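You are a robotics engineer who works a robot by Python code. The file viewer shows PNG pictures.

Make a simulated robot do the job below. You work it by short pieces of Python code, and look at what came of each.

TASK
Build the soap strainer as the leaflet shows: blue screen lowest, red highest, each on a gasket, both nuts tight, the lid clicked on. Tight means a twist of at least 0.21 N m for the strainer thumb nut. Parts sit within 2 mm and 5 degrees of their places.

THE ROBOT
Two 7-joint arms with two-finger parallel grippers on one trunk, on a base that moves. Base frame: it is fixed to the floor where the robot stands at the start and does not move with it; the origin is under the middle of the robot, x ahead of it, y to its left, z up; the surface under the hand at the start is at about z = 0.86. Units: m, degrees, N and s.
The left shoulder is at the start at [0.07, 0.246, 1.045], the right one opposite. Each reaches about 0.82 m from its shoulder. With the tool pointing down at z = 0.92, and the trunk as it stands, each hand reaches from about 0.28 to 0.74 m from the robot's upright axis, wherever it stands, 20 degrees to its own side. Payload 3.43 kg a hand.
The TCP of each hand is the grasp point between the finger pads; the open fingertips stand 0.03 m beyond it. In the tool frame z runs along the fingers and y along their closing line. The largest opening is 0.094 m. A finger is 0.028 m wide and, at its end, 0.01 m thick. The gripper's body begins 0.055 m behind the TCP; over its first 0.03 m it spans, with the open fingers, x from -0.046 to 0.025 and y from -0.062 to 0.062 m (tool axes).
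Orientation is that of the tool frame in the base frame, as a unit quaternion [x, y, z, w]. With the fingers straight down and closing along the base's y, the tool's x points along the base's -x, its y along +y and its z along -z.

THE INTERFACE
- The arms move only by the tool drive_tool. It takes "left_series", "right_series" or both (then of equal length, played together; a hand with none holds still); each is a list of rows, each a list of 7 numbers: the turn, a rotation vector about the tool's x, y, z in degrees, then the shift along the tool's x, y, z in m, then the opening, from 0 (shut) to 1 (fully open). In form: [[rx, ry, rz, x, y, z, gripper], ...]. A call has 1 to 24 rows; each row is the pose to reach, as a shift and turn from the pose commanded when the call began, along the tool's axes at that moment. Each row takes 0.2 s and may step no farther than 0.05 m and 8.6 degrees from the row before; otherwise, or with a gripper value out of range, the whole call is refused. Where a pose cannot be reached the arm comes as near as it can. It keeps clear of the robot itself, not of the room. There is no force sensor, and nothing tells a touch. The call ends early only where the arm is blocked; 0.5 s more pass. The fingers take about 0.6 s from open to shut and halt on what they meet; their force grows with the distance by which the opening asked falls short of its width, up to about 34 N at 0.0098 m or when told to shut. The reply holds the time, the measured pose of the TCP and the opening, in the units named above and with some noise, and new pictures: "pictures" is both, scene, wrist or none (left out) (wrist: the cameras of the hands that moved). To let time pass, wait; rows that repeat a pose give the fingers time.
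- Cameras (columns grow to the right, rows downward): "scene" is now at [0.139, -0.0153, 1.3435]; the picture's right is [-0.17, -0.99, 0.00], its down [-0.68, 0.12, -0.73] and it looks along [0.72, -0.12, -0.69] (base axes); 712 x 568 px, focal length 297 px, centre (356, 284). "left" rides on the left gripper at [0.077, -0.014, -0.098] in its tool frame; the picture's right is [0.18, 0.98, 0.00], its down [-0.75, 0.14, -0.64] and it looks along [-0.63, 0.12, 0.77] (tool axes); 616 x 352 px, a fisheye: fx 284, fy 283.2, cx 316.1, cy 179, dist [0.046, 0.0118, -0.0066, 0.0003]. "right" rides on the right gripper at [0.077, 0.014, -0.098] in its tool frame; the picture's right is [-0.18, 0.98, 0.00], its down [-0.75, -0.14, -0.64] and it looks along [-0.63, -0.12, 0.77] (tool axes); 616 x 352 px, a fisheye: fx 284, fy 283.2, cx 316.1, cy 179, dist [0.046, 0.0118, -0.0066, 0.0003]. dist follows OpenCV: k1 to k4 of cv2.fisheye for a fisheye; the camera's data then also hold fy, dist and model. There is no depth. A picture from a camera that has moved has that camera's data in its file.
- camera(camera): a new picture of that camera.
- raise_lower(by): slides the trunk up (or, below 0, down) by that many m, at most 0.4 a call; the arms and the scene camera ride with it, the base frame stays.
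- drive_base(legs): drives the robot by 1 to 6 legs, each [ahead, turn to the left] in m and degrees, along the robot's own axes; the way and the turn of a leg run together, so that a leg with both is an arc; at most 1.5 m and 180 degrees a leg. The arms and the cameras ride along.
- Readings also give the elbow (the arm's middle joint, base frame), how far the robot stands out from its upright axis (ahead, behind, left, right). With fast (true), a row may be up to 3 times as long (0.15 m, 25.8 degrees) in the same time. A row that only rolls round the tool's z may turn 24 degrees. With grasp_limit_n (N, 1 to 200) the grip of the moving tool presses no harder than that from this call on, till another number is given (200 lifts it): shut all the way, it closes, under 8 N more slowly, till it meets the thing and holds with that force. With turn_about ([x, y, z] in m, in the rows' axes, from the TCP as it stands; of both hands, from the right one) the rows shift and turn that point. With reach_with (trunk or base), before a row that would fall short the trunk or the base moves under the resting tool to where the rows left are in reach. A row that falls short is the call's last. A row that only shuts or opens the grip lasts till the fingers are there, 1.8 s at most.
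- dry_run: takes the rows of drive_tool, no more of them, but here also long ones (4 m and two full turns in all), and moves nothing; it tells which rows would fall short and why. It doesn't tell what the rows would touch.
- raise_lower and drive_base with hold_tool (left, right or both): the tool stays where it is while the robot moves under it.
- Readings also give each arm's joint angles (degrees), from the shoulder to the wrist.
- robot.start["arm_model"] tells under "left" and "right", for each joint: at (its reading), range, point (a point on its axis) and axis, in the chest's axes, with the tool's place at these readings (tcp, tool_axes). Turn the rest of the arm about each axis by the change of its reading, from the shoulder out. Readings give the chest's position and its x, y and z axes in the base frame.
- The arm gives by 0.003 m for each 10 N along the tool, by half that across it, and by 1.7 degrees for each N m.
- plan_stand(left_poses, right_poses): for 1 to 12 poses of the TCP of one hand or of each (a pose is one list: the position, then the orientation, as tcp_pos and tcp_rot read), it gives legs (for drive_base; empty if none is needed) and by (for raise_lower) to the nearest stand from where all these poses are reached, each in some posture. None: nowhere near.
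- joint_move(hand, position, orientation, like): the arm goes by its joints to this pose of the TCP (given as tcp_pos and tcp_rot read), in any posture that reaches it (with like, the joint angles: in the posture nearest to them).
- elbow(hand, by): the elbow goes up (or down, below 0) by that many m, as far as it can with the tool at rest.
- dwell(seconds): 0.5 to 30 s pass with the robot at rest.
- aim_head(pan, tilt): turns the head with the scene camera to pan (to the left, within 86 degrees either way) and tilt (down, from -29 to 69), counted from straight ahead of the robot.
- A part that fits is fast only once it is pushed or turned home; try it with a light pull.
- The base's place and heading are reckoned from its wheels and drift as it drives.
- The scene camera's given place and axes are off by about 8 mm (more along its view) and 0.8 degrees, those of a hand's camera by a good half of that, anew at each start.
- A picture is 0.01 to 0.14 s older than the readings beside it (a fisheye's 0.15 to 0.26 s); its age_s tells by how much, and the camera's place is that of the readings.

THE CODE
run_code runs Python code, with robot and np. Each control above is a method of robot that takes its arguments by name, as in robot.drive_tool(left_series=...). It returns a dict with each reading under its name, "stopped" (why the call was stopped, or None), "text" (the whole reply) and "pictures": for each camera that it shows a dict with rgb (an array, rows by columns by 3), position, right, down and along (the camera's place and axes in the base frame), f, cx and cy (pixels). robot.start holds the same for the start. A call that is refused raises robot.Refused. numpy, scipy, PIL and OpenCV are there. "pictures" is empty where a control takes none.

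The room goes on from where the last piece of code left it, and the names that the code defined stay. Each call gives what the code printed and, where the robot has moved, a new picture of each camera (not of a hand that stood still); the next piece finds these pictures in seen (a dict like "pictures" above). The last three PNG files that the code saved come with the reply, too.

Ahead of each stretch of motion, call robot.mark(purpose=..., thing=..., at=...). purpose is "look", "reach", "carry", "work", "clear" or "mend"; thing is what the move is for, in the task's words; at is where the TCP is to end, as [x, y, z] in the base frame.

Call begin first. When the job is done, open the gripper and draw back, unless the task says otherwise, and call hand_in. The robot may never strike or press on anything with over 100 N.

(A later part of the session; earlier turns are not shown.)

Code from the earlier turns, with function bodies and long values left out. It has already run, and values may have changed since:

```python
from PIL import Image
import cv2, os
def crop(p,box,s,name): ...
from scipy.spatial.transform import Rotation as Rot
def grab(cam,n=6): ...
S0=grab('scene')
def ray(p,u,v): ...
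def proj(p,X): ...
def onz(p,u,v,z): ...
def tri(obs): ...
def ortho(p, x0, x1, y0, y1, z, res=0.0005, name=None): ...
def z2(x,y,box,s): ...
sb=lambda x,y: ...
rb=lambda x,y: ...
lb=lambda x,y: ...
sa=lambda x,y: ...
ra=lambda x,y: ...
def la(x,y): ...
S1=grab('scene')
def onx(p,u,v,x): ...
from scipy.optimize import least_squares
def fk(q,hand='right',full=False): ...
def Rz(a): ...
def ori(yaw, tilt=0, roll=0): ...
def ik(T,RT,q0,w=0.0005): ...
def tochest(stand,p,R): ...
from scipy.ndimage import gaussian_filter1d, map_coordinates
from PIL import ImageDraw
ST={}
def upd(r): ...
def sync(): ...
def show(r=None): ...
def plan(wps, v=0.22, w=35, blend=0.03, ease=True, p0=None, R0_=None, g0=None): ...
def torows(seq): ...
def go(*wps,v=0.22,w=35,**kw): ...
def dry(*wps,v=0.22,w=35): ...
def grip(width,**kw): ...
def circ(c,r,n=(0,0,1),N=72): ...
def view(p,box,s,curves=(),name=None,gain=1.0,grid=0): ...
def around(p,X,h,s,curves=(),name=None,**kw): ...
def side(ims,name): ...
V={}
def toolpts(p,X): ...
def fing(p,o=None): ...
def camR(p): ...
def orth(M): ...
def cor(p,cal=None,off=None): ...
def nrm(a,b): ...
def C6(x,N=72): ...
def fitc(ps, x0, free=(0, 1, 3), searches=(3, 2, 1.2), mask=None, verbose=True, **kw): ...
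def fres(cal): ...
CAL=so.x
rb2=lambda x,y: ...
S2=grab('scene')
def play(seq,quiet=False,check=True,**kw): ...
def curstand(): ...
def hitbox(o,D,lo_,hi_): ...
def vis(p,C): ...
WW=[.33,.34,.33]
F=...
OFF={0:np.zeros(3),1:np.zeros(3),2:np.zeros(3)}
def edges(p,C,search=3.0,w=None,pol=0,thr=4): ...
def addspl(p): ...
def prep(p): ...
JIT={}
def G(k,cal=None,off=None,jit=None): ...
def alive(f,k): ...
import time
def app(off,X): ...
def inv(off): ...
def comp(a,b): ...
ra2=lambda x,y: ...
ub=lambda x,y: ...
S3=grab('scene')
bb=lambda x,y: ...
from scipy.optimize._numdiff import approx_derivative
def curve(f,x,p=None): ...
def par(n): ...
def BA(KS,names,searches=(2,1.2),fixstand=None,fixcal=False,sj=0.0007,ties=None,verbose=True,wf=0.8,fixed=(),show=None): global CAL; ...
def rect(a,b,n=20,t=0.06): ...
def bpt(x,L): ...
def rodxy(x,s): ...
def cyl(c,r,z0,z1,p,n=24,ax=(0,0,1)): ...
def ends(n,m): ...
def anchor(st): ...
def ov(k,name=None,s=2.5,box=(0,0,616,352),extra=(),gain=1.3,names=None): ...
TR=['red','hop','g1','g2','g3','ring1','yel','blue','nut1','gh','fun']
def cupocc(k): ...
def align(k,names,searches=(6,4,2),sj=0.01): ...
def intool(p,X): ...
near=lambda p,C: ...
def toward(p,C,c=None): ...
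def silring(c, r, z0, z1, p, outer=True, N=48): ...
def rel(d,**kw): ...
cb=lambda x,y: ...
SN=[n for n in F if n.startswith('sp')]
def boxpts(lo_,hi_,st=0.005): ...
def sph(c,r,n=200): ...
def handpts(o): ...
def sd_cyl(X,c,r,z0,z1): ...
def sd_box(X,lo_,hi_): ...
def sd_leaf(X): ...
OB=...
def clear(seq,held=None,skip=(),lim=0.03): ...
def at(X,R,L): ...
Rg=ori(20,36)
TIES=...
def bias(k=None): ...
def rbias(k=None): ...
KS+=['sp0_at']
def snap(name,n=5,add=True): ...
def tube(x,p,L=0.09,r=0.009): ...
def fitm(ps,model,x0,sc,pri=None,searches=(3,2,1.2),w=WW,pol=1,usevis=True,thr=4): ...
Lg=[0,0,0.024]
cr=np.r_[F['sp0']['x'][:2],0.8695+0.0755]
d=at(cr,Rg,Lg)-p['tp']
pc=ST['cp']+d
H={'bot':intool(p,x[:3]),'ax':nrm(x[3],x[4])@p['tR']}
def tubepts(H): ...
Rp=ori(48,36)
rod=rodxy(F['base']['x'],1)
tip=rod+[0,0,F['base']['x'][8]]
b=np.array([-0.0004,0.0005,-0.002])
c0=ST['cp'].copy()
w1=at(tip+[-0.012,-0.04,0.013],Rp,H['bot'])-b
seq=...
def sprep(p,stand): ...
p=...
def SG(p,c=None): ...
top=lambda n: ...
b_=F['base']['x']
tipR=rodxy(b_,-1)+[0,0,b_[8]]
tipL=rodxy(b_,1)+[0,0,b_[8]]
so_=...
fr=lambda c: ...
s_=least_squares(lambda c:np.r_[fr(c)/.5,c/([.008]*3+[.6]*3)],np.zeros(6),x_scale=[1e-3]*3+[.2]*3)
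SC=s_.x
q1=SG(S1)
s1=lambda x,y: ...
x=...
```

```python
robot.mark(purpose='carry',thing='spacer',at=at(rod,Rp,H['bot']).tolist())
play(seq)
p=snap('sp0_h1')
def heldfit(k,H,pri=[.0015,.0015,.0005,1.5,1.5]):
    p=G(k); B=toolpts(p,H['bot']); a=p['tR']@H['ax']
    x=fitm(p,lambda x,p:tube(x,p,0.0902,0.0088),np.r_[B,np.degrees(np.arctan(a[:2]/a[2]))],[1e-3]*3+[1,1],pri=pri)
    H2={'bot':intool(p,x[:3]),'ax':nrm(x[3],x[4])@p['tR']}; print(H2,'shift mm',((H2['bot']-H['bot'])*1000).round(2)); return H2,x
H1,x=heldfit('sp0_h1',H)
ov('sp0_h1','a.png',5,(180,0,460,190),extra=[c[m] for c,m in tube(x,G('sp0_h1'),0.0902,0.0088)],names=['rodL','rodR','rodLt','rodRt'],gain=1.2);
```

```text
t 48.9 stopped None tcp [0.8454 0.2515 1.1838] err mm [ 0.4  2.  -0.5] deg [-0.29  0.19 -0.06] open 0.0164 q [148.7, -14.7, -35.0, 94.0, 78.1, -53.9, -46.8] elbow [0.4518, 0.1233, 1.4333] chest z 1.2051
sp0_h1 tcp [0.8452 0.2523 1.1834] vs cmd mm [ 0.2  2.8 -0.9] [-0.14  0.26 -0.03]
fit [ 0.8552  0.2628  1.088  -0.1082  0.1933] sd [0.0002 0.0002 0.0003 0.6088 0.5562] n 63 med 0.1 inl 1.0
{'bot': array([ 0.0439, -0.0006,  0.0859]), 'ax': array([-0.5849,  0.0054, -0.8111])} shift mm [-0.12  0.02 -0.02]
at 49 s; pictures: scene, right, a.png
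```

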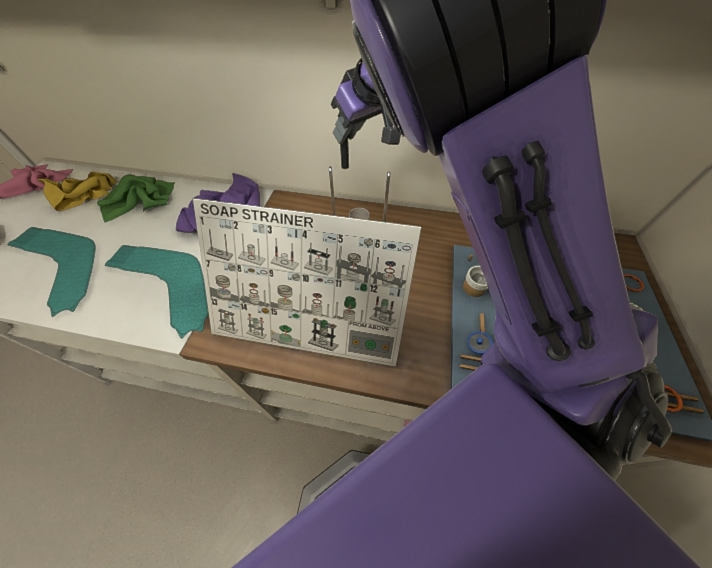

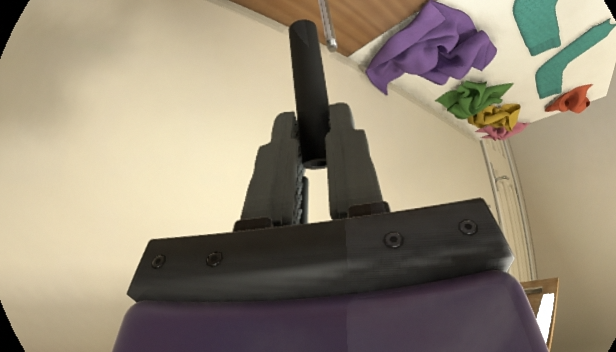

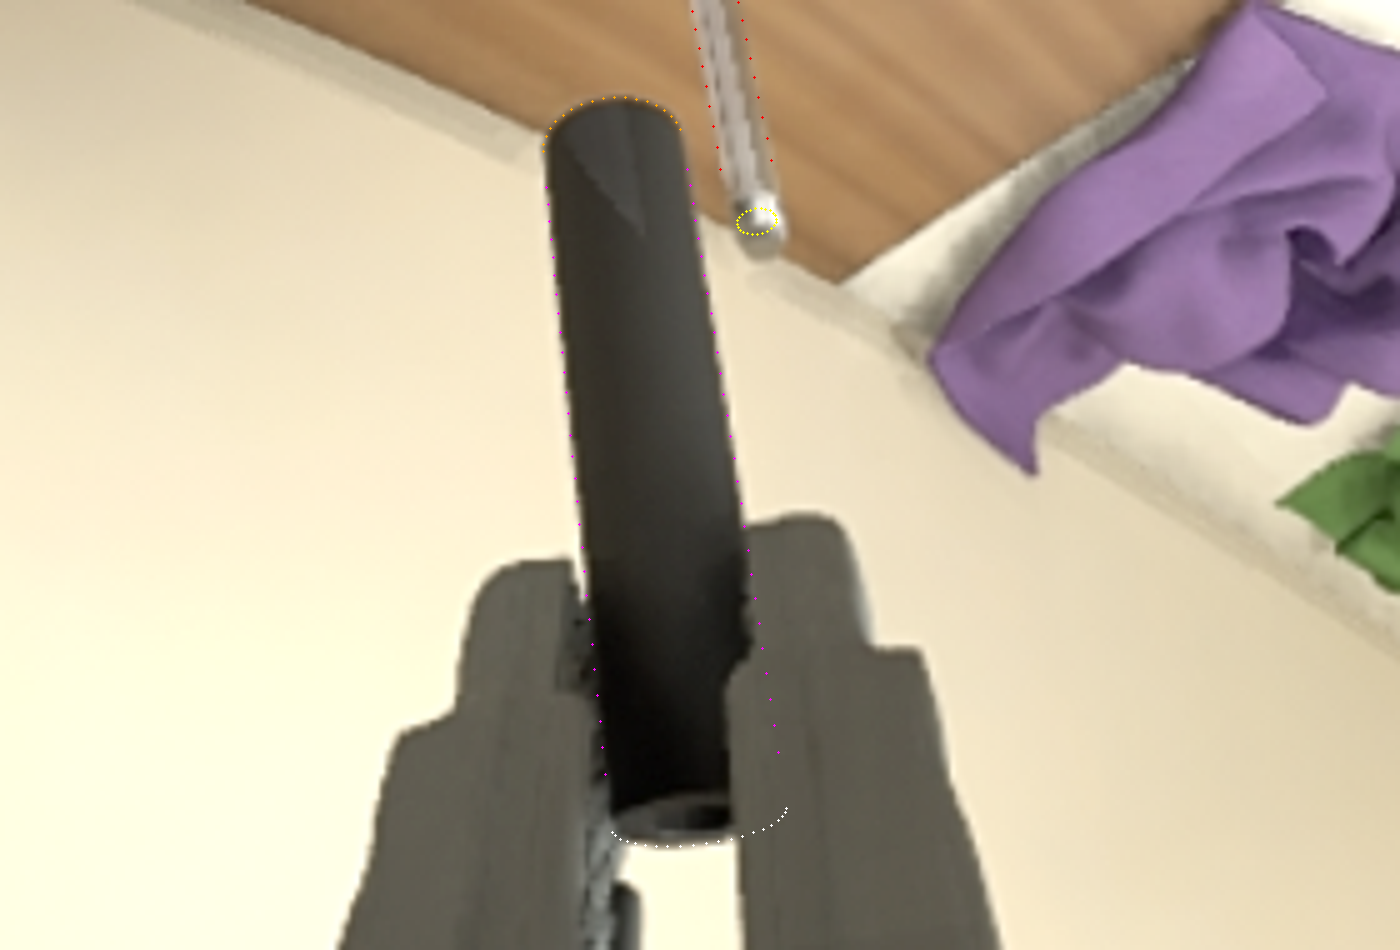

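```python
S4=sprep(grab('scene',10),2); L4=sprep(grab('left',10),2)
q=SG(S4); p=G('sp0_h1'); B=toolpts(p,H1['bot'])
def rodcurves(p): 
    b_=F['base']['x']; return [cyl(rodxy(b_,s),0.004,0.12,b_[8]-0.008,p,12) for s in(-1,1)]+[circ(rodxy(b_,s)+[0,0,b_[8]],0.003,N=10) for s in(-1,1)]
xs=np.r_[B,0,0]
view(q,(315,125,400,205),13,[c[m] for c,m in tube(xs,q)]+rodcurves(q),'a.png',gain=1.3)
view(L4,(0,20,110,150),9,[c[m] for c,m in tube(xs,L4)]+rodcurves(L4),'b.png',gain=1.1)
side([ov('base6',None,16,(345,175,390,220),names=['rodL','rodLt'],gain=1),ov('base6',None,16,(220,0,265,45),names=['rodR','rodRt'],gain=1)],'c.png')
```

```text
at 49 s; pictures: a.png, b.png, c.png
```

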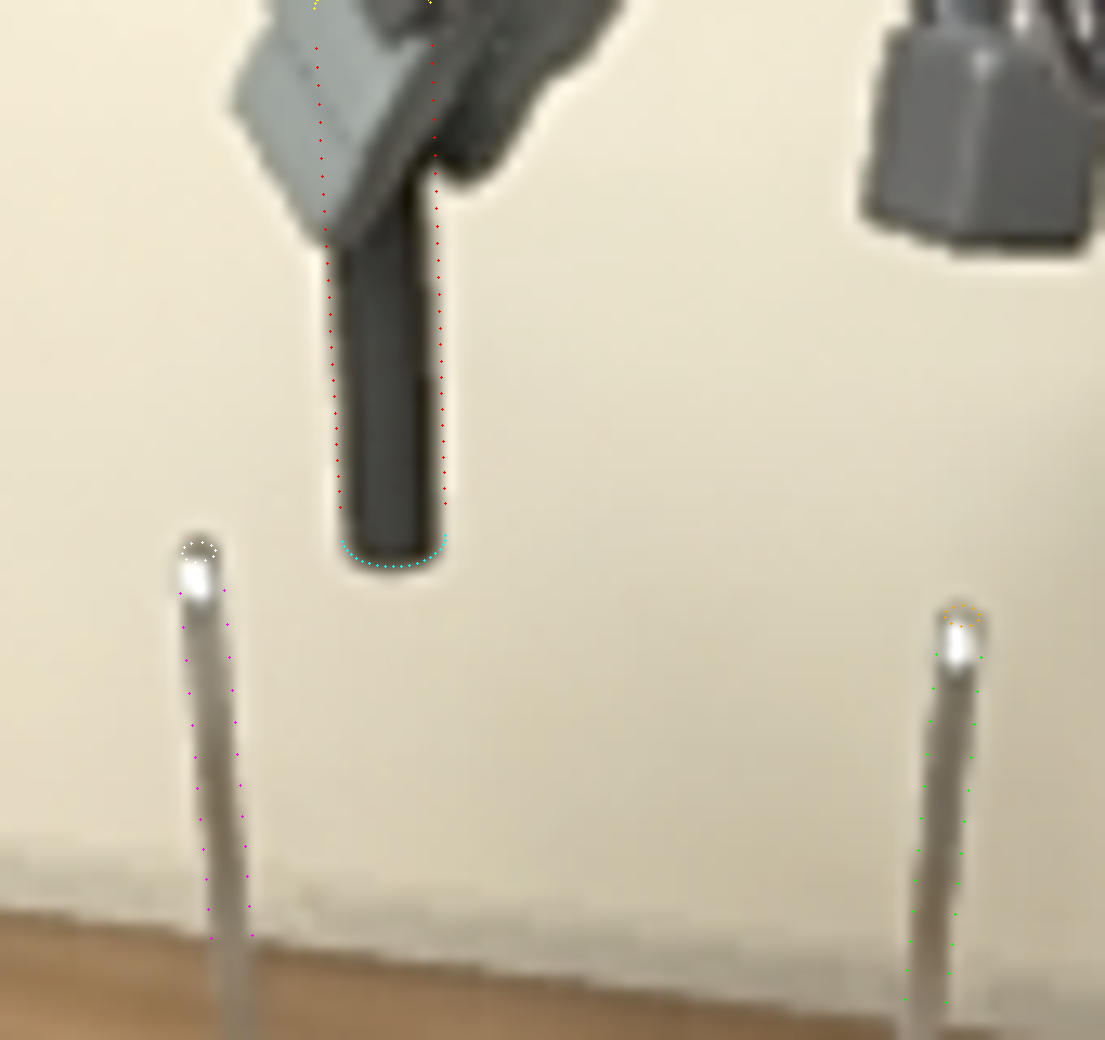

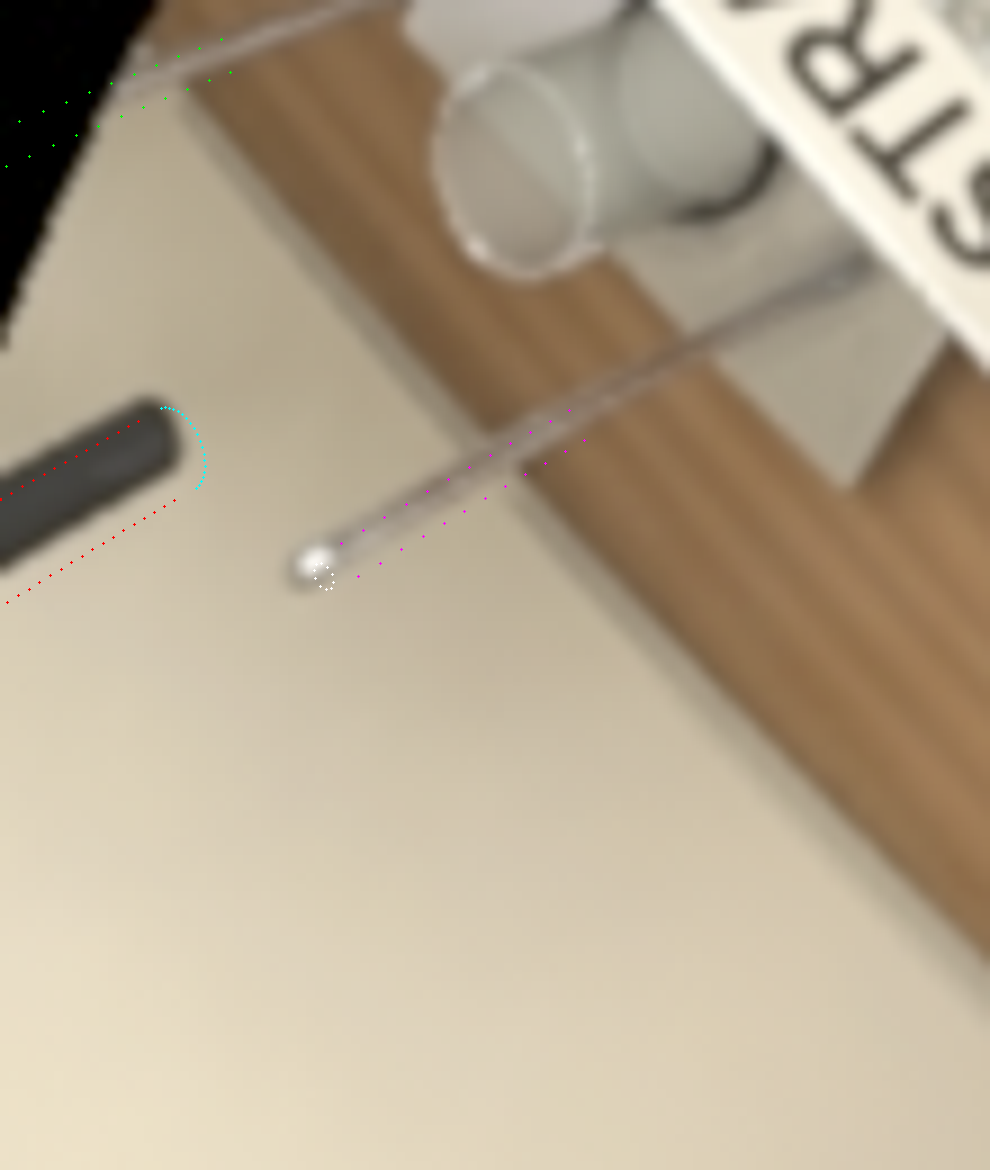

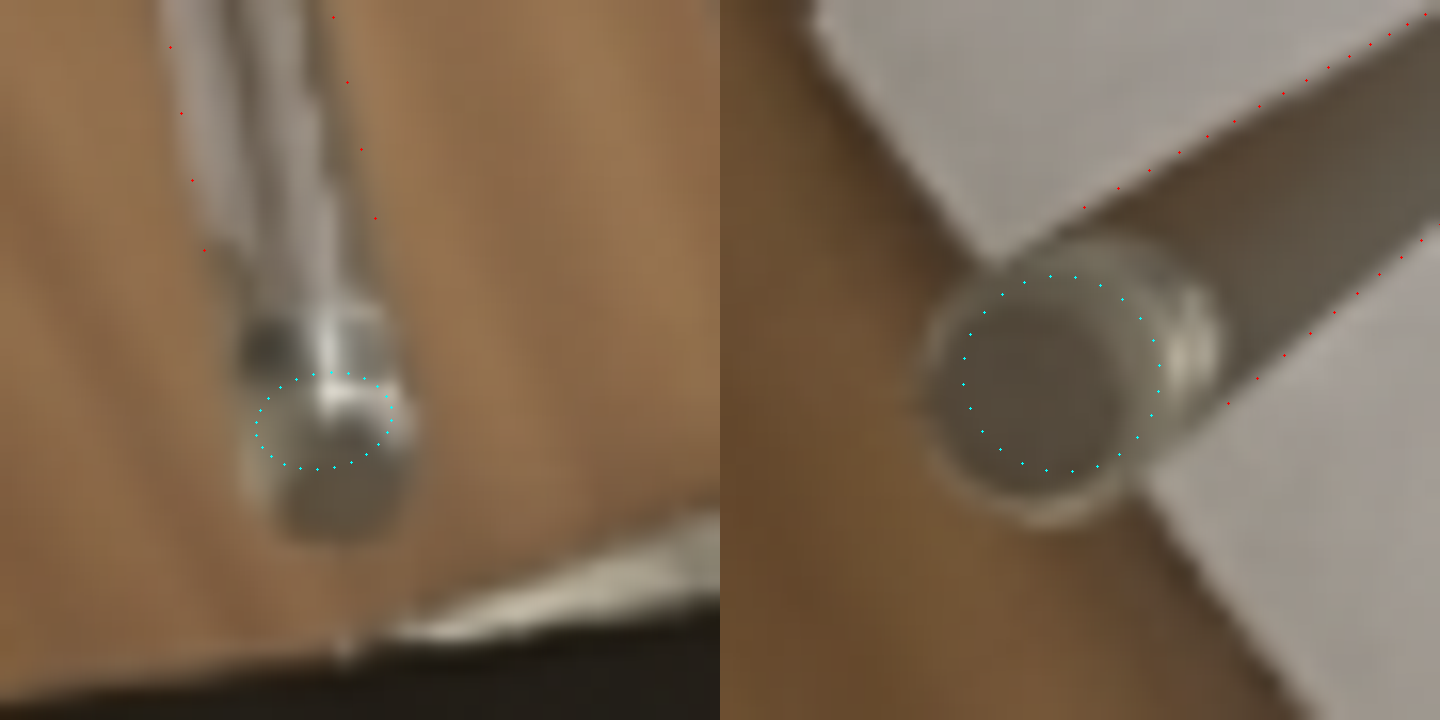

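```python
oR=[(G('base6'),)+z2(318,398,(220,0),16),(G('base2'),)+z2(146,223,(130,0),4),(G('base1'),)+z2(258,762,(180,105),18),(G('sp0_at'),)+z2(1375,728,(0,0),2.5),(G('sp0_pre'),)+z2(1329,642,(0,0),2.5)]
oL=[(G('base6'),)+z2(338,495,(345,175),16),(G('sp0_h1'),)+z2(762,246,(180,0),5),(G('sp0_at'),)+z2(1507,653,(0,0),2.5),(G('sp0_pre'),)+z2(1462,589,(0,0),2.5)]
print(tri(oR));print(tri(oL))
def tipm(x,p,r=0.0026):
    C=circ(x[:3],r,N=24); return [(C,toward(p,C)<0.0)]
F['base']['x'][8]=0.2075
for nm,s in(('rodR',-1),('rodL',1)):
    F[nm+'t']=dict(link='base',sil=True,fn=lambda x,p,s=s:circ(rodxy(x,s)+[0,0,x[8]],0.0027,N=32),w=WW,pol=1,smax=1.5,mask=lambda p,C:toward(p,C)<-0.2,thr=3)
side([ov('base6',None,16,(345,175,390,220),names=['rodL','rodLt'],gain=1),ov('base2',None,12,(145,20,205,80),names=['rodR','rodRt'],gain=1)],'a.png')
side([ov('sp0_h1',None,16,(310,20,355,65),names=['rodL','rodLt'],gain=1),ov('base1',None,16,(175,120,220,165),names=['rodR','rodRt'],gain=1)],'b.png')
```

```text
(array([0.8665, 0.1643, 1.0755]), [array([ 1.1, -0.7]), array([-2.6,  2.6]), array([-0.1, -0.2]), array([0.2, 0. ]), array([-0.1, -0.2])])
(array([0.8682, 0.3029, 1.0762]), [array([-0.7,  0.3]), array([ 0.5, -0.7]), array([ 0. , -0.1]), array([-0. ,  0.3])])
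at 49 s; pictures: a.png, b.png
```

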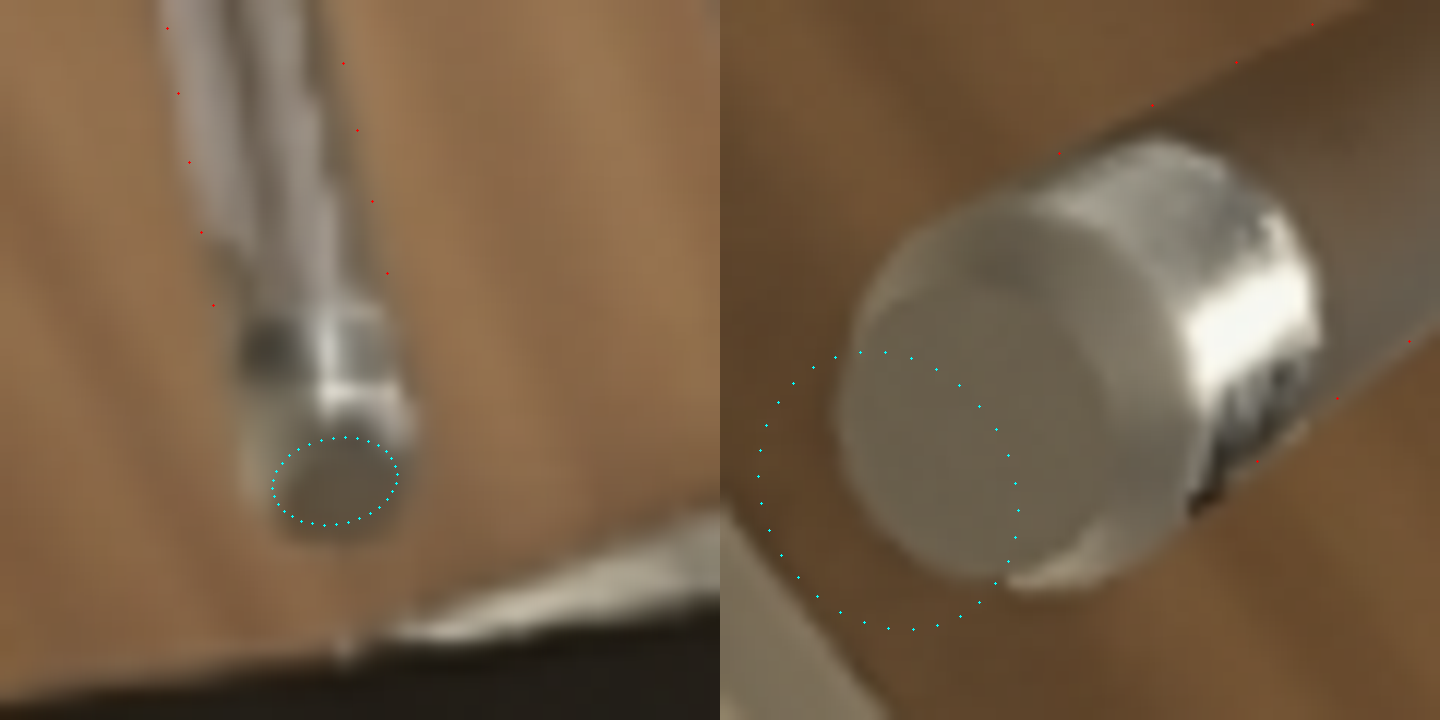

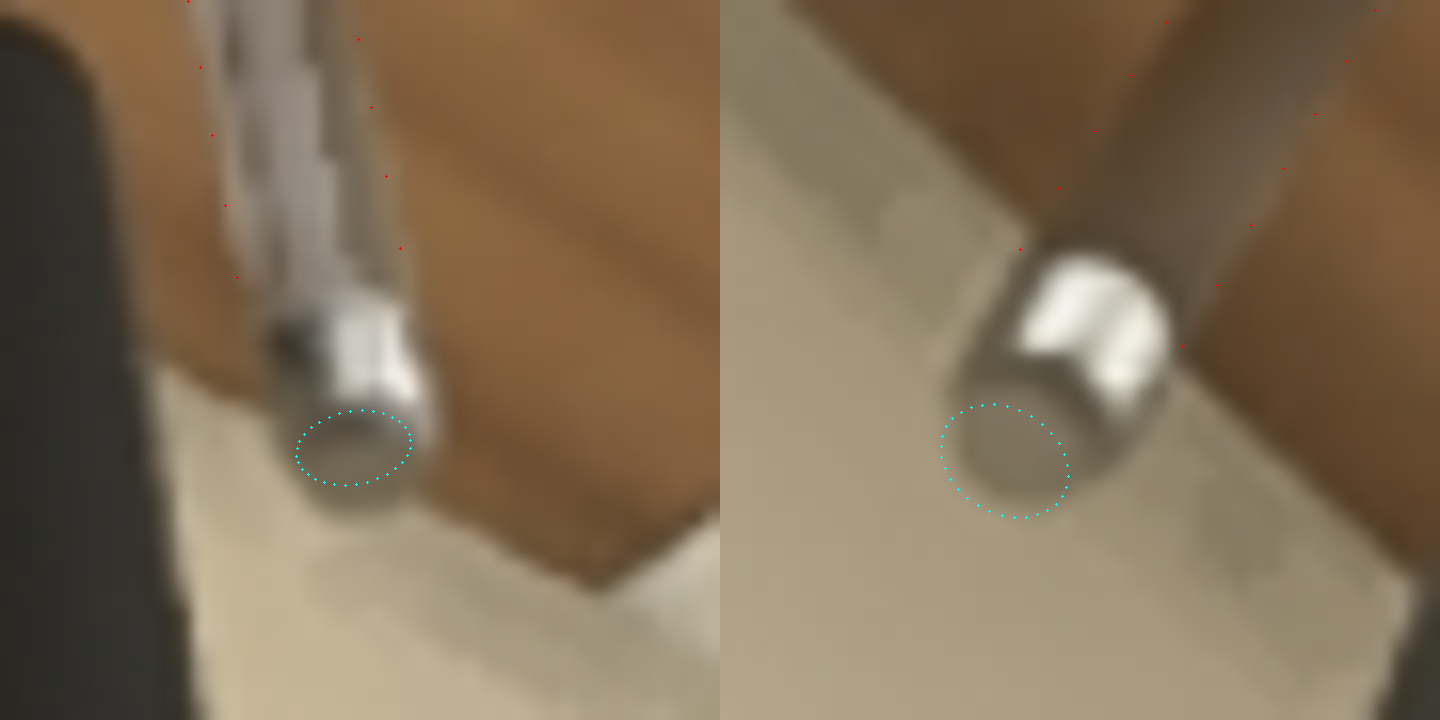

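```python
import inspect
_edges=edges
PTS={'tipR':{'base6':z2(318,398,(220,0),16),'base2':z2(975-720+720-720+720,437,(145,20),12) if False else z2(975-720,437,(145,20),12),'base1':z2(1012-720,440,(175,120),16),'sp0_at':z2(1375,728,(0,0),2.5),'sp0_pre':z2(1329,642,(0,0),2.5)},
'tipL':{'base6':z2(340,497,(345,175),16),'sp0_h1':z2(358,472,(310,20),16),'sp0_at':z2(1507,653,(0,0),2.5),'sp0_pre':z2(1462,589,(0,0),2.5)}}
# rods: x = foot x, foot y, foot z, tip dx, tip dy, height
def rodax(x): v=np.array([x[3],x[4],x[5]]); return v/np.linalg.norm(v)
def rtip(x): return np.array(x[:3])+[x[3],x[4],x[5]]
b_=F['base']['x']
for nm,s in(('rodR',-1),('rodL',1)):
    F[nm]=dict(x=np.r_[rodxy(b_,s),0,0,0.206],sc=[1e-3]*6,sil=True,fn=lambda x,p:cyl(np.array(x[:3]),0.004,0.005,x[5]-0.004,p,40,rodax(x)),w=None,pol=0,mask=lambda p,C:ends(40,2),smax=1.5,wt=0.5,pri={3:(0,.001),4:(0,.001)})
    F[nm+'t']=dict(link=nm,pts=PTS['tip'+nm[-1]],fn=lambda x,p:np.repeat(rtip(x)[None],2,0))
    F[nm+'b']=dict(link=nm,sil=True,fn=lambda x,p:circ(x[:3],0.004,N=40),w=WW,pol=1,smax=1.5,mask=lambda p,C:toward(p,C)>0.1)
TIES+=[('rodR',2,'base',2,0,.0001),('rodL',2,'base',2,0,.0001),('rodR',5,'rodL',5,0,.0002)]
def BA(KS,names,searches=(2,1.2),fixstand=None,fixcal=False,sj=0.0006,ties=None,verbose=True,wf=0.8,fixed=(),show=None):
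    global CAL
    from scipy.sparse import csc_matrix
    ties=TIES if ties is None else ties
    fixstand=ST['stand'] if fixstand is None else fixstand
    stands=sorted({V[k].get('stand',0) for k in KS}-{fixstand}); pars=list(dict.fromkeys(par(n) for n in names))
    for s in searches:
        obs=[]
        for k in KS:
            p=G(k)
            for n in names:
                f=F[n]
                if not alive(f,k): continue
                if 'pts' in f:
                    if k in f['pts']: obs.append((k,n,np.array([f['pts'][k]]*2),np.eye(2),np.ones(2,bool),2.0))
                    continue
                C=curve(f,np.array(F[par(n)]['x']),p); m=vis(p,C)
                if 'mask' in f: m&=f['mask'](p,C)
                m&=((C-p['position'])@p['along'])>0.01
                uv=proj(p,C); m&=(np.hypot(uv[:,0]-316,uv[:,1]-179)<305)
                if 'occ' in V[k]:
                    uv=np.clip(uv.round().astype(int),0,[615,351]); m&=~V[k]['occ'][uv[:,1],uv[:,0]]
                if m.sum()<12: continue
                e,nn,ok=edges(p,C,min(s,f.get('smax',9)),w=f['w'],pol=f['pol'],thr=f.get('thr',5)); ok&=m
                if ok.sum()>=12:
                    L=np.median(np.linalg.norm(np.diff(proj(p,C),axis=0),axis=1))
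                    obs.append((k,n,e[ok],nn[ok],ok,min(1,np.sqrt(L/3))*f.get('wt',1)))
        ix={};x0=[];sc=[]
        def add(key,v,s_): ix[key]=slice(len(x0),len(x0)+len(v)); x0.extend(v); sc.extend(s_)
        add('cal',CAL,[1e-3]*3+[.2]*3)
        for st in stands: add(('o',st),OFF[st],[1e-3,1e-3,.2])
        for k in KS: add(('j',k),JIT.get(k,np.zeros(6)),[1e-3]*3+[.2]*3)
        for n in pars: add(('f',n),F[n]['x'],F[n].get('sc',[1e-3]*4+[2,2]))
        x0=np.array(x0,float);sc=np.array(sc); cal0=CAL.copy()
        def cam(x,k):
            st=V[k].get('stand',0); return G(k,x[ix['cal']],x[ix[('o',st)]] if st in stands else OFF[st],x[ix[('j',k)]])
        def res(d,W=None,keep=False):
            x=x0+d*sc; cams={k:cam(x,k) for k in KS}; cv={n:curve(F[n],x[ix[('f',par(n))]]) for n in names if not F[n].get('sil')}; R=[];dep=[]
            for i,(k,n,e,nn,ok,wt) in enumerate(obs):
                C=cv[n] if n in cv else curve(F[n],x[ix[('f',par(n))]],cams[k])
                r_=np.sum((proj(cams[k],C[ok])-e)*nn,1)
                R.append(r_ if W is None else r_*W[i]); dep.append(['cal',('o',V[k].get('stand',0)),('j',k),('f',par(n))])
            if W is None: return R
            R.append((x[ix['cal']]-cal0)/sc[ix['cal']]*1e3 if fixcal else np.r_[fres(x[ix['cal']])/wf,x[ix['cal']]/([.003]*3+[.35]*3)]); dep.append(['cal'])
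            for k in KS: R.append(x[ix[('j',k)]]/(np.array([sj]*3+[.05]*3)*V[k].get('loose',1))); dep.append([('j',k)])
            for st in stands: R.append(d[ix[('o',st)]]/20); dep.append([('o',st)])
            for n in pars:
                f=F[n]; xx=x[ix[('f',n)]]; R.append(np.r_[d[ix[('f',n)]]*(1e3 if n in fixed else 0.1),[(xx[i]-m)/s_ for i,(m,s_) in f.get('pri',{}).items()]]); dep.append([('f',n)])
            for n1,i1,n2,i2,dv,s_ in ties:
                if n1 in pars and n2 in pars: R.append([(x[ix[('f',n1)]][i1]-x[ix[('f',n2)]][i2]-dv)/s_]); dep.append([('f',n1),('f',n2)])
            if keep: return R,dep
            return np.concatenate(R)
        d=np.zeros(len(x0))
        for it in range(3):
            r0=res(d); cs=max(0.3,s/3) if it==0 else 0.3 if s<2.1 else 0.6
            W=[o[5]/0.8/np.sqrt(1+(r_/(3 if 'pts' in F[o[1]] else cs))**2) for o,r_ in zip(obs,r0)]
            R,dep=res(d,W,True); S=np.zeros((sum(len(r_) for r_ in R),len(d)),dtype=np.int8);i=0
            for r_,dp in zip(R,dep):
                for key in dp:
                    if key in ix: S[i:i+len(r_),ix[key]]=1
                i+=len(r_)
            J=approx_derivative(lambda z:res(z,W),d,method='2-point',abs_step=1e-3,sparsity=csc_matrix(S))
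            H_=(J.T@J).toarray(); d=d-np.linalg.solve(H_,J.T@np.concatenate(R))
        x=x0+d*sc; CAL=x[ix['cal']]
        for st in stands: OFF[st]=x[ix[('o',st)]]
        for k in KS: JIT[k]=x[ix[('j',k)]]
        for n in pars: F[n]['x']=x[ix[('f',n)]]
    sd=np.sqrt(np.diag(np.linalg.inv(H_)))*sc; r0=res(d); ST['obs']=[(o[0],o[1],len(r_),float(np.median(np.abs(r_)))) for o,r_ in zip(obs,r0)]
    if verbose:
        print('CAL',CAL,'sd',sd[ix['cal']],'med',np.median(np.abs(np.concatenate(r0))).round(3)); print({s_:OFF[s_] for s_ in stands})
        for k in KS[-verbose if verbose>1 else 0:]: print(' ',k,'jit mm',(JIT[k][:3]*1000).round(1),JIT[k][3:].round(2),'true-cmd',((V[k]['tp']+JIT[k][:3]-V[k].get('cp',V[k]['tp']))*1000).round(1),'n',sum(c for k2,n2,c,m in ST['obs'] if k2==k))
        for n in (pars if show is None else show): print(' ',n,F[n]['x'],'sd mm',(sd[ix[('f',n)]][:3]*1000).round(1),[(k,n2,round(m,2)) for k,n2,c,m in ST['obs'] if par(n2)==n and m>0.45])
BN=['base','seat','seati','rodR','rodL','rodRt','rodLt','rodRb','rodLb']
t=time.time(); BA(KS,TR+BN+SN,searches=(2,1.5,1.2),show=['sp1','base','rodR','rodL'],verbose=12); print(time.time()-t)
print(rtip(F['rodR']['x']),rtip(F['rodL']['x']))
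```

```text
CAL [-0.0006 -0.0009 -0.0027 -0.1928 -0.5372 -0.0467] sd [0.0002 0.0002 0.0003 0.0391 0.0468 0.049 ] med 0.11
{0: array([-0.0003, -0.0196, -1.6679]), 1: array([-0.0002, -0.0194, -1.7497])}
  A0 jit mm [ 1.3  0.7 -0.3] [-0.01 -0.01 -0.02] true-cmd [-11.5 -19.1  -0.7] n 411
  base1 jit mm [-0.3 -1.  -0.3] [-0.03 -0.01 -0.01] true-cmd [ 0.1  0.  -1.2] n 295
  base2 jit mm [0.2 0.6 2.6] [0.02 0.06 0.03] true-cmd [1.1 0.8 0.9] n 198
  base3 jit mm [ 0.9 -0.5  0.4] [ 0.02 -0.01 -0.01] true-cmd [-0.6  1.  -1.3] n 212
  base4 jit mm [ 0.4  1.1 -0.6] [-0.03 -0.    0.  ] true-cmd [-0.6  1.4 -0.7] n 192
  base5 jit mm [-0.5  0.2  0.2] [-0.01  0.   -0.  ] true-cmd [-1.3  1.  -2.1] n 205
  base6 jit mm [-0.6  0.2 -1. ] [ 0.03 -0.02 -0.03] true-cmd [-1.4  0.2 -2.7] n 213
  sp0_pre jit mm [ 0.1  0.4 -1.7] [-0.04  0.04 -0.  ] true-cmd [ 0.7  0.1 -2.6] n 572
  sp0_at jit mm [-1.3 -0.7  0.4] [-0.06  0.01  0.01] true-cmd [-0.9  0.7 -1.1] n 507
  sp0_grip jit mm [-0.1 -0.5 -1. ] [ 0.01 -0.01  0.01] true-cmd [ 0.8  0.8 -2.8] n 449
  sp0_grip2 jit mm [ 0.5 -0.6 -0.6] [-0.02  0.   -0.03] true-cmd [-0.5  0.9 -2.4] n 439
  sp0_h1 jit mm [-0.7 -0.  -0.6] [-0.    0.01  0.  ] true-cmd [-0.5  2.8 -1.4] n 18
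  sp1 [ 0.8099 -0.1272  0.87    0.0088  0.0902] sd mm [0.5 0.3 0.5] []
  base [ 0.8668  0.2322  0.8706 -0.1516  0.0599  0.1     0.0682  0.004   0.2075] sd mm [0.3 0.3 0.4] []
  rodR [ 0.8666  0.1641  0.8706 -0.0001  0.0001  0.2057] sd mm [0.4 0.3 0.4] [('sp0_at', 'rodRb', 0.51), ('sp0_grip', 'rodRb', 0.6), ('sp0_grip2', 'rodRb', 0.61)]
  rodL [0.867  0.3009 0.8706 0.0005 0.0013 0.2058] sd mm [0.4 0.5 0.4] [('start', 'rodL', 0.7), ('sp0_h1', 'rodL', 0.45)]
8.542630195617676
[0.8665 0.1641 1.0763] [0.8675 0.3022 1.0764]
at 49 s; pictures: none, as the robot has not moved
```

```python
H,_=heldfit('sp0_grip2',H); 
p=G('sp0_grip2'); H={'bot':intool(p,np.r_[toolpts(p,H['bot'])[:2],0.870]),'ax':H['ax']}
H,_=heldfit('sp0_grip2',H,pri=[.0015,.0015,.0001,.3,.3]); H,_=heldfit('sp0_h1',H,pri=[.0015,.0015,.0002,.5,.5])
p=G('sp0_h1'); tip=(rtip(F['rodL']['x'])); tip[:2]=(tip[:2]*2+F['rodL']['x'][:2])/3
d=tip+[0,0,0.011]-toolpts(p,H['bot']); print(d,'axis',p['tR']@H['ax'])
rel(d,v=0.06)
p=snap('sp0_h2',n=8)
def three(k,H,rn,name='a.png'):
    p=G(k); B=toolpts(p,H['bot']); a=p['tR']@H['ax']; xs=np.r_[B,np.degrees(np.arctan(a[:2]/a[2]))]; x=F[rn]['x']
    S=SG(sprep(grab('scene',12),ST['stand'])); Lc=sprep(grab('left',12),ST['stand']); ims=[]
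    for q,h,s in((p,30,9),(S,17,16),(Lc,17,16)):
        cs=[c[m] for c,m in tube(xs,q)[:2]]+[cyl(np.array(x[:3]),0.004,0.15,x[5]-0.004,q,12,rodax(x)),circ(rtip(x),0.0027,N=12)]
        ims.append(around(q,rtip(x)+[0,0,0.008],h,s,cs,gain=1.2))
    side(ims,name); print('model offset mm',((B-rtip(x))*1000).round(2)); return p,S,Lc,xs
p,S,Lc,xs=three('sp0_h2',H,'rodL')
```

```text
fit [ 0.812  -0.0725  0.8701 -0.1757  0.2263] sd [0.0003 0.0001 0.0003 0.7785 0.2653] n 63 med 0.1 inl 1.0
{'bot': array([ 0.0442, -0.0006,  0.0856]), 'ax': array([-0.5856,  0.0055, -0.8106])} shift mm [ 0.17  0.03 -0.29]
fit [ 0.8121 -0.0725  0.87   -0.1479  0.2332] sd [0.0002 0.0001 0.0001 0.2581 0.1686] n 63 med 0.1 inl 1.0
{'bot': array([ 0.0442, -0.0006,  0.0857]), 'ax': array([-0.586 ,  0.0054, -0.8103])} shift mm [-0.05 -0.    0.02]
fit [0.8544 0.2626 1.0875 0.0208 0.2796] sd [0.0002 0.0002 0.0002 0.3212 0.3024] n 63 med 0.1 inl 1.0
{'bot': array([ 0.0441, -0.0006,  0.0857]), 'ax': array([-0.5869,  0.0048, -0.8097])} shift mm [-0.11  0.01  0.02]
[ 0.013   0.0392 -0.0001] axis [0.0004 0.0049 1.    ]
t 50.4 stopped None tcp [0.8591 0.2903 1.183 ] err mm [ 1.1  1.6 -1.2] deg [-0.29  0.19 -0.06] open 0.0164 q [144.8, -13.1, -32.1, 85.7, 73.0, -52.3, -39.6] elbow [0.4682, 0.1285, 1.424] chest z 1.2049
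sp0_h2 tcp [0.8588 0.2903 1.1824] vs cmd mm [ 0.9  1.6 -1.8] [-0.16  0.18  0.03]
model offset mm [ 1.27 -1.61 10.68]
at 50 s; pictures: scene, right, a.png
```

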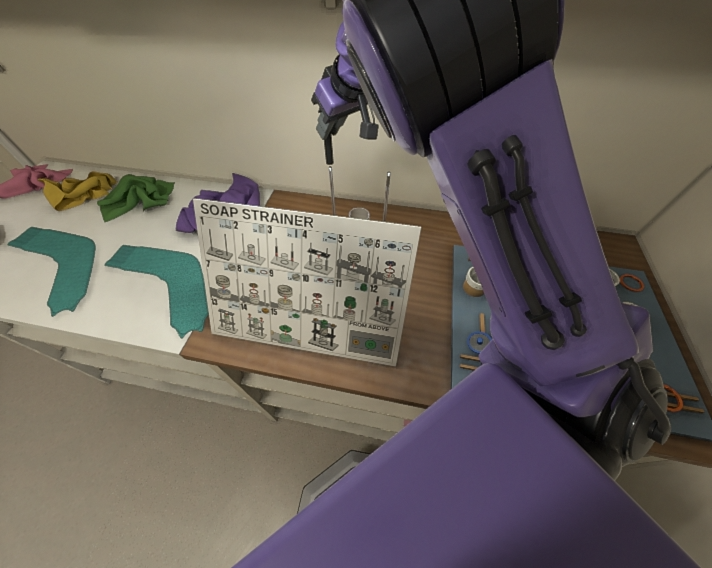

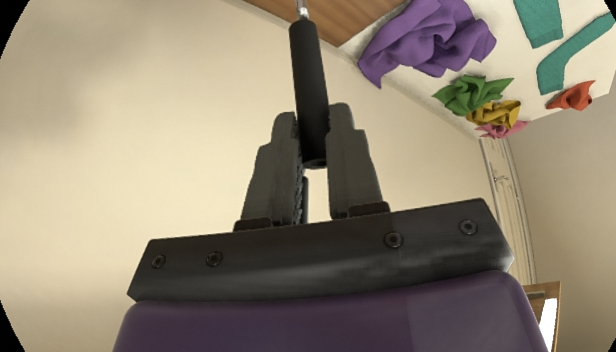

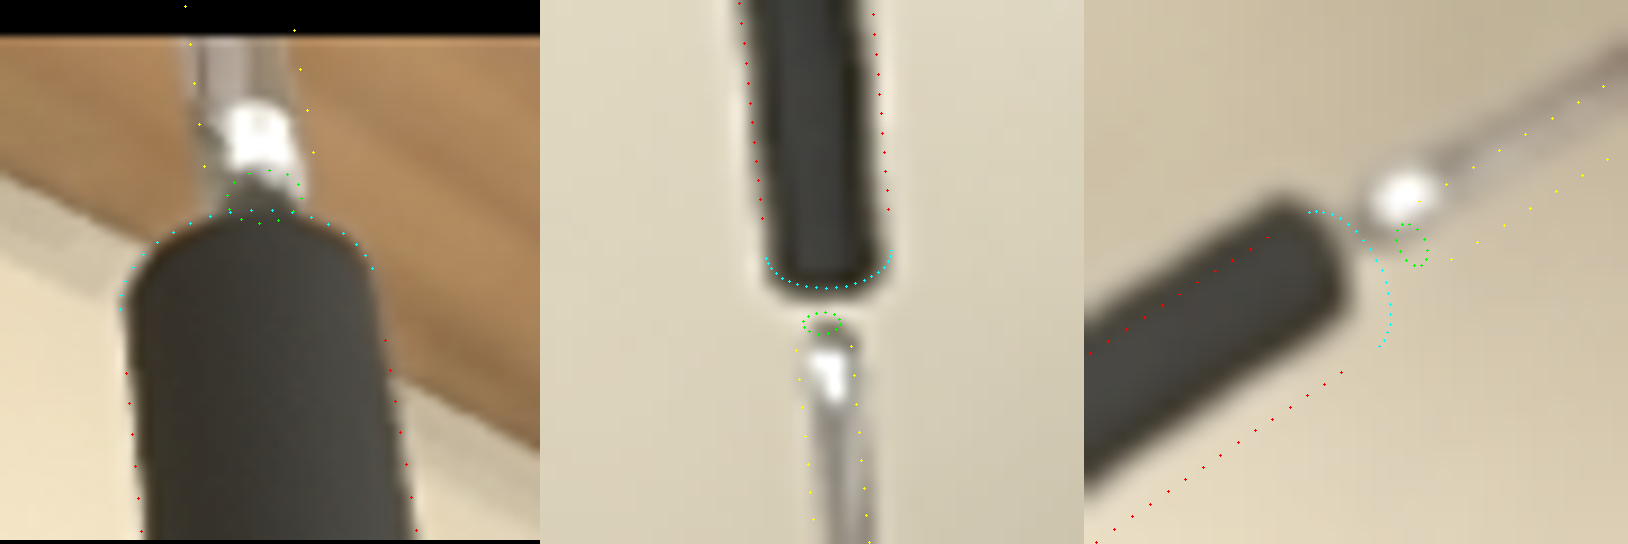

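```python
def profile(q,c,ax,z0,z1,half=0.018):
    c=np.array(c,float);ax=np.array(ax,float); v=q['position']-c; v-=ax*(v@ax); v/=np.linalg.norm(v); u=np.cross(ax,v)
    s=np.arange(-half,half,0.0001); zs=np.linspace(z0,z1,25)
    uv=proj(q,c+zs[:,None,None]*ax+s[None,:,None]*u)
    I=np.stack([map_coordinates(q['spl'][ch],[uv[...,1],uv[...,0]],order=3,mode='nearest',prefilter=False) for ch in range(3)],-1)
    return s,I.mean(0),u
def lateral(q,c,ax,z0,z1,r,guess=0.0,tol=0.003,col=False):
    s,I,u=profile(q,c,ax,z0,z1,half=r+0.014); g=np.gradient(I,axis=0); gl=g.mean(1)
    out=[]
    for sg in(-1,1):
        m=np.abs(s-guess-sg*r)<tol; sc_=(np.linalg.norm(g,axis=1) if col else sg*gl)[m]; out.append(s[m][sc_.argmax()])
    return (out[0]+out[1])/2,out[1]-out[0],u,(s,I)
def plot(curves,name,W=500,Hh=260):
    ims=[]
    for cs in curves:
        im=Image.new('RGB',(W,Hh),'white');d=ImageDraw.Draw(im)
        for mm in range(-20,21,5): x=W/2+mm*W/44; d.line([x,0,x,Hh],fill='grey' if mm else 'black')
        for (s,I),c in zip(cs,('red','blue','green')): d.line([(W/2+a*1000*W/44,Hh-b) for a,b in zip(s,I.mean(1))],fill=c)
        ims.append(im)
    side(ims,name)
x=F['rodL']['x']; B=xs[:3]; A=[];y=[];cv=[]
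for nm,q,zr,g0 in(('hand',p,(-0.012,-0.005),0),('scene',S,(-0.04,-0.012),0),('left',Lc,(-0.04,-0.012),-0.004)):
    a,wa,u,c1=lateral(q,rtip(x),[0,0,1],0.014,0.035,0.009,tol=0.007); b,wb,u,c2=lateral(q,rtip(x),[0,0,1],*zr,0.004,guess=a,tol=0.0025,col=nm=='hand')
    print(nm,'tube',a,wa,'rod',b,wb,'diff mm',round((a-b)*1000,2),u); A.append(u[:2]);y.append(a-b);cv.append([c1,c2])
print(np.linalg.lstsq(np.array(A),np.array(y),rcond=None)[0]*1000); plot(cv,'a.png')
```

```text
hand tube 0.0018999999999998497 0.017799999999999892 rod 0.0005499999999998856 0.0056999999999999655 diff mm 1.35 [ 0.6813 -0.732   0.    ]
scene tube 0.0009999999999998534 0.016599999999999896 rod 0.00149999999999988 0.00819999999999995 diff mm -0.5 [ 0.2472 -0.969   0.    ]
left tube 0.00519999999999983 0.0163999999999999 rod 0.005999999999999853 0.004799999999999971 diff mm -0.8 [-0.44  -0.898  0.   ]
[1.7691 0.3602]
at 50 s; pictures: a.png
```

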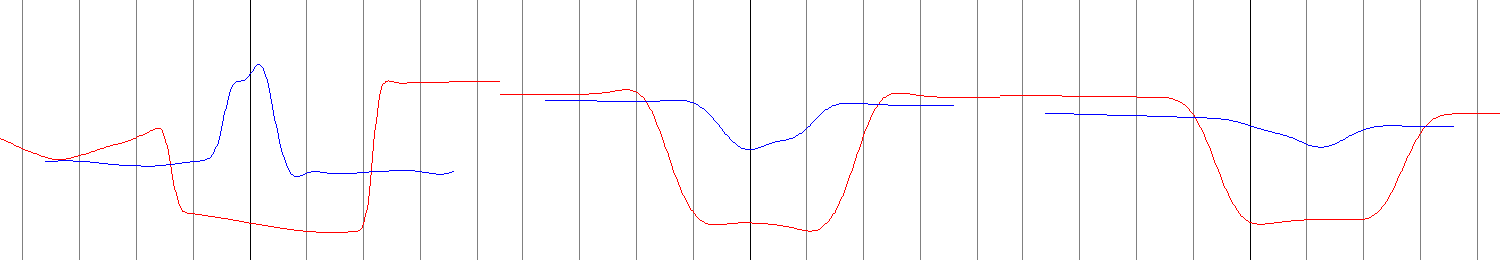

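```python
c0=ST['cp'].copy()
go((c0+[-0.0012,0.0003,-0.005],),(c0+[-0.0012,0.0003,-0.017],),v=0.018)
p=snap('sp0_h3',n=8)
H2,_=heldfit('sp0_h3',H,pri=[.003,.003,.003,2,2])
p,S,Lc,xs=three('sp0_h3',H,'rodL')
```

```text
t 52.0 stopped None tcp [0.8565 0.29   1.1667] err mm [-0.3  1.  -0.5] deg [-0.31  0.14  0.09] open 0.0164 q [144.2, -12.9, -31.0, 87.3, 73.6, -49.7, -42.2] elbow [0.4716, 0.1294, 1.4213] chest z 1.2044
sp0_h3 tcp [0.8571 0.2907 1.1665] vs cmd mm [ 0.3  1.7 -0.7] [-0.09  0.16 -0.05]
fit [ 0.867   0.3009  1.0713 -0.2277  0.1689] sd [0.0003 0.0002 0.0004 0.7884 0.7118] n 62 med 0.11 inl 1.0
{'bot': array([ 0.0442, -0.0006,  0.0855]), 'ax': array([-0.585 ,  0.0059, -0.811 ])} shift mm [ 0.06 -0.03 -0.26]
model offset mm [-0.42 -1.14 -5.28]
at 52 s; pictures: scene, right, a.png
```

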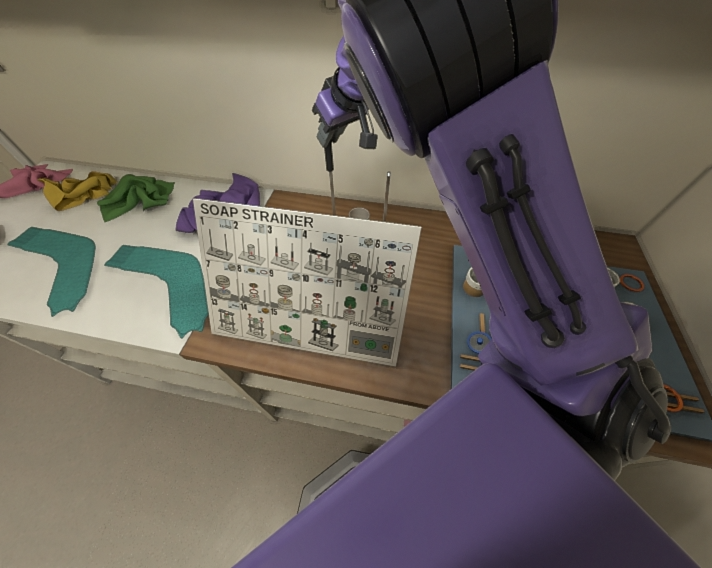

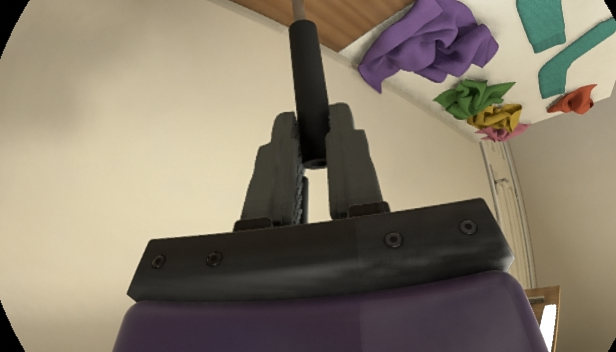

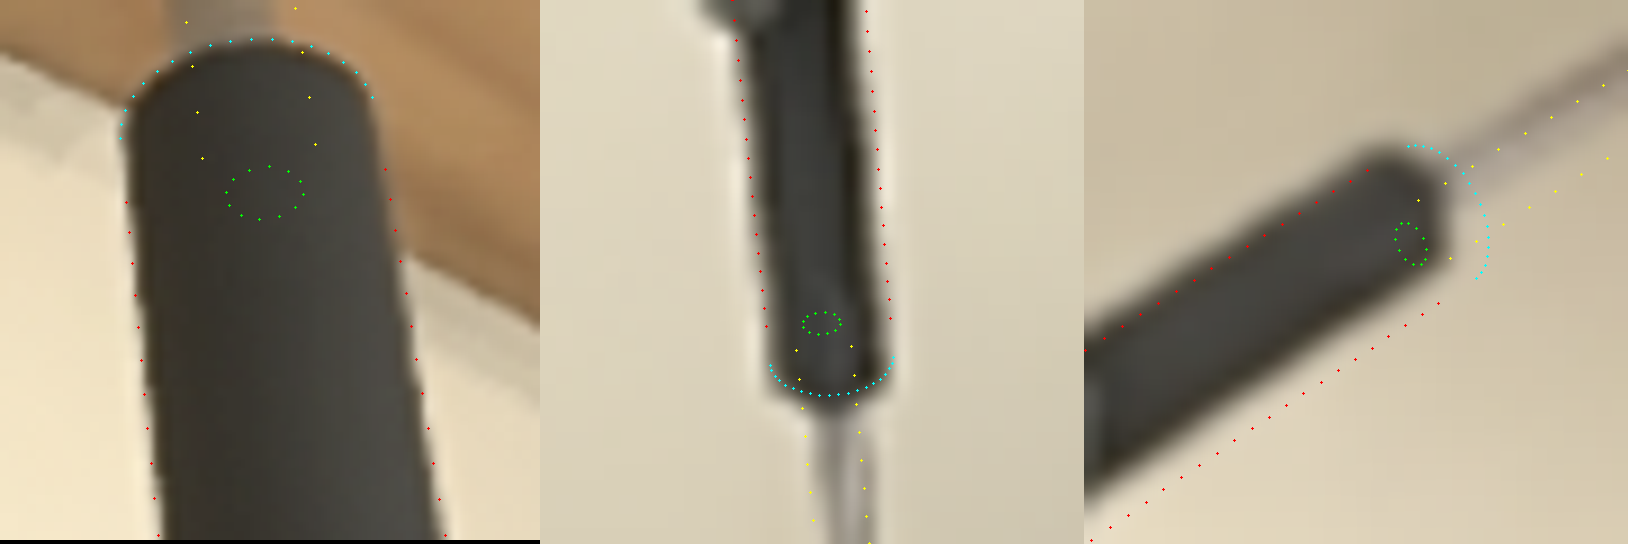

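```python
def armclear():
    r=ST['r']; e=np.array(r['right_elbow']); w=ST['p']-ST['R'][:,2]*0.19
    X=np.linspace(e,w,40); print('forearm axis to leaflet mm',round(sd_leaf(X).min()*1000),'to lamp',round(OB['lamp'](X).min()*1000),'q6',r['right_joint angles'][5])
c0=ST['cp'].copy()
clear(plan([(c0+[0.0004,-0.0005,-0.2],)],v=0.08),held=np.array([[0,0,0.]]),skip=['mat'])
go((c0+[0.0004,-0.0005,-0.02],),(c0+[0.0003,-0.0008,-0.15],),v=0.08)
armclear()
p=snap('sp0_h4')
H2,_=heldfit('sp0_h4',H,pri=[.003,.003,.003,2,2])
```

```text
rows 15 clearances mm [(3, 'rodL', 'fingers', 14), (11, 'rodL', 'held', 7), (14, 'rodL', 'body', 12), (16, 'stack', 'fingers', 14)]
t 54.7 stopped None tcp [0.857  0.2886 1.0152] err mm [-0.1  0.4 -2. ] deg [-0.17  0.09  0.11] open 0.0164 q [132.1, -4.8, -21.7, 91.0, 85.5, -29.7, -70.8] elbow [0.5299, 0.1356, 1.3765] chest z 1.2047
forearm axis to leaflet mm 116 to lamp 195 q6 -29.7
sp0_h4 tcp [0.8573 0.289  1.0153] vs cmd mm [ 0.2  0.8 -1.9] [-0.04  0.05  0.06]
fit [ 0.8682  0.3002  0.9209 -0.6609 -0.2305] sd [0.0004 0.0004 0.0004 0.8878 0.8089] n 40 med 0.1 inl 0.98
{'bot': array([ 0.0427, -0.0007,  0.0857]), 'ax': array([-0.5782,  0.0062, -0.8159])} shift mm [-1.45 -0.07 -0.07]
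at 55 s; pictures: scene, right
```

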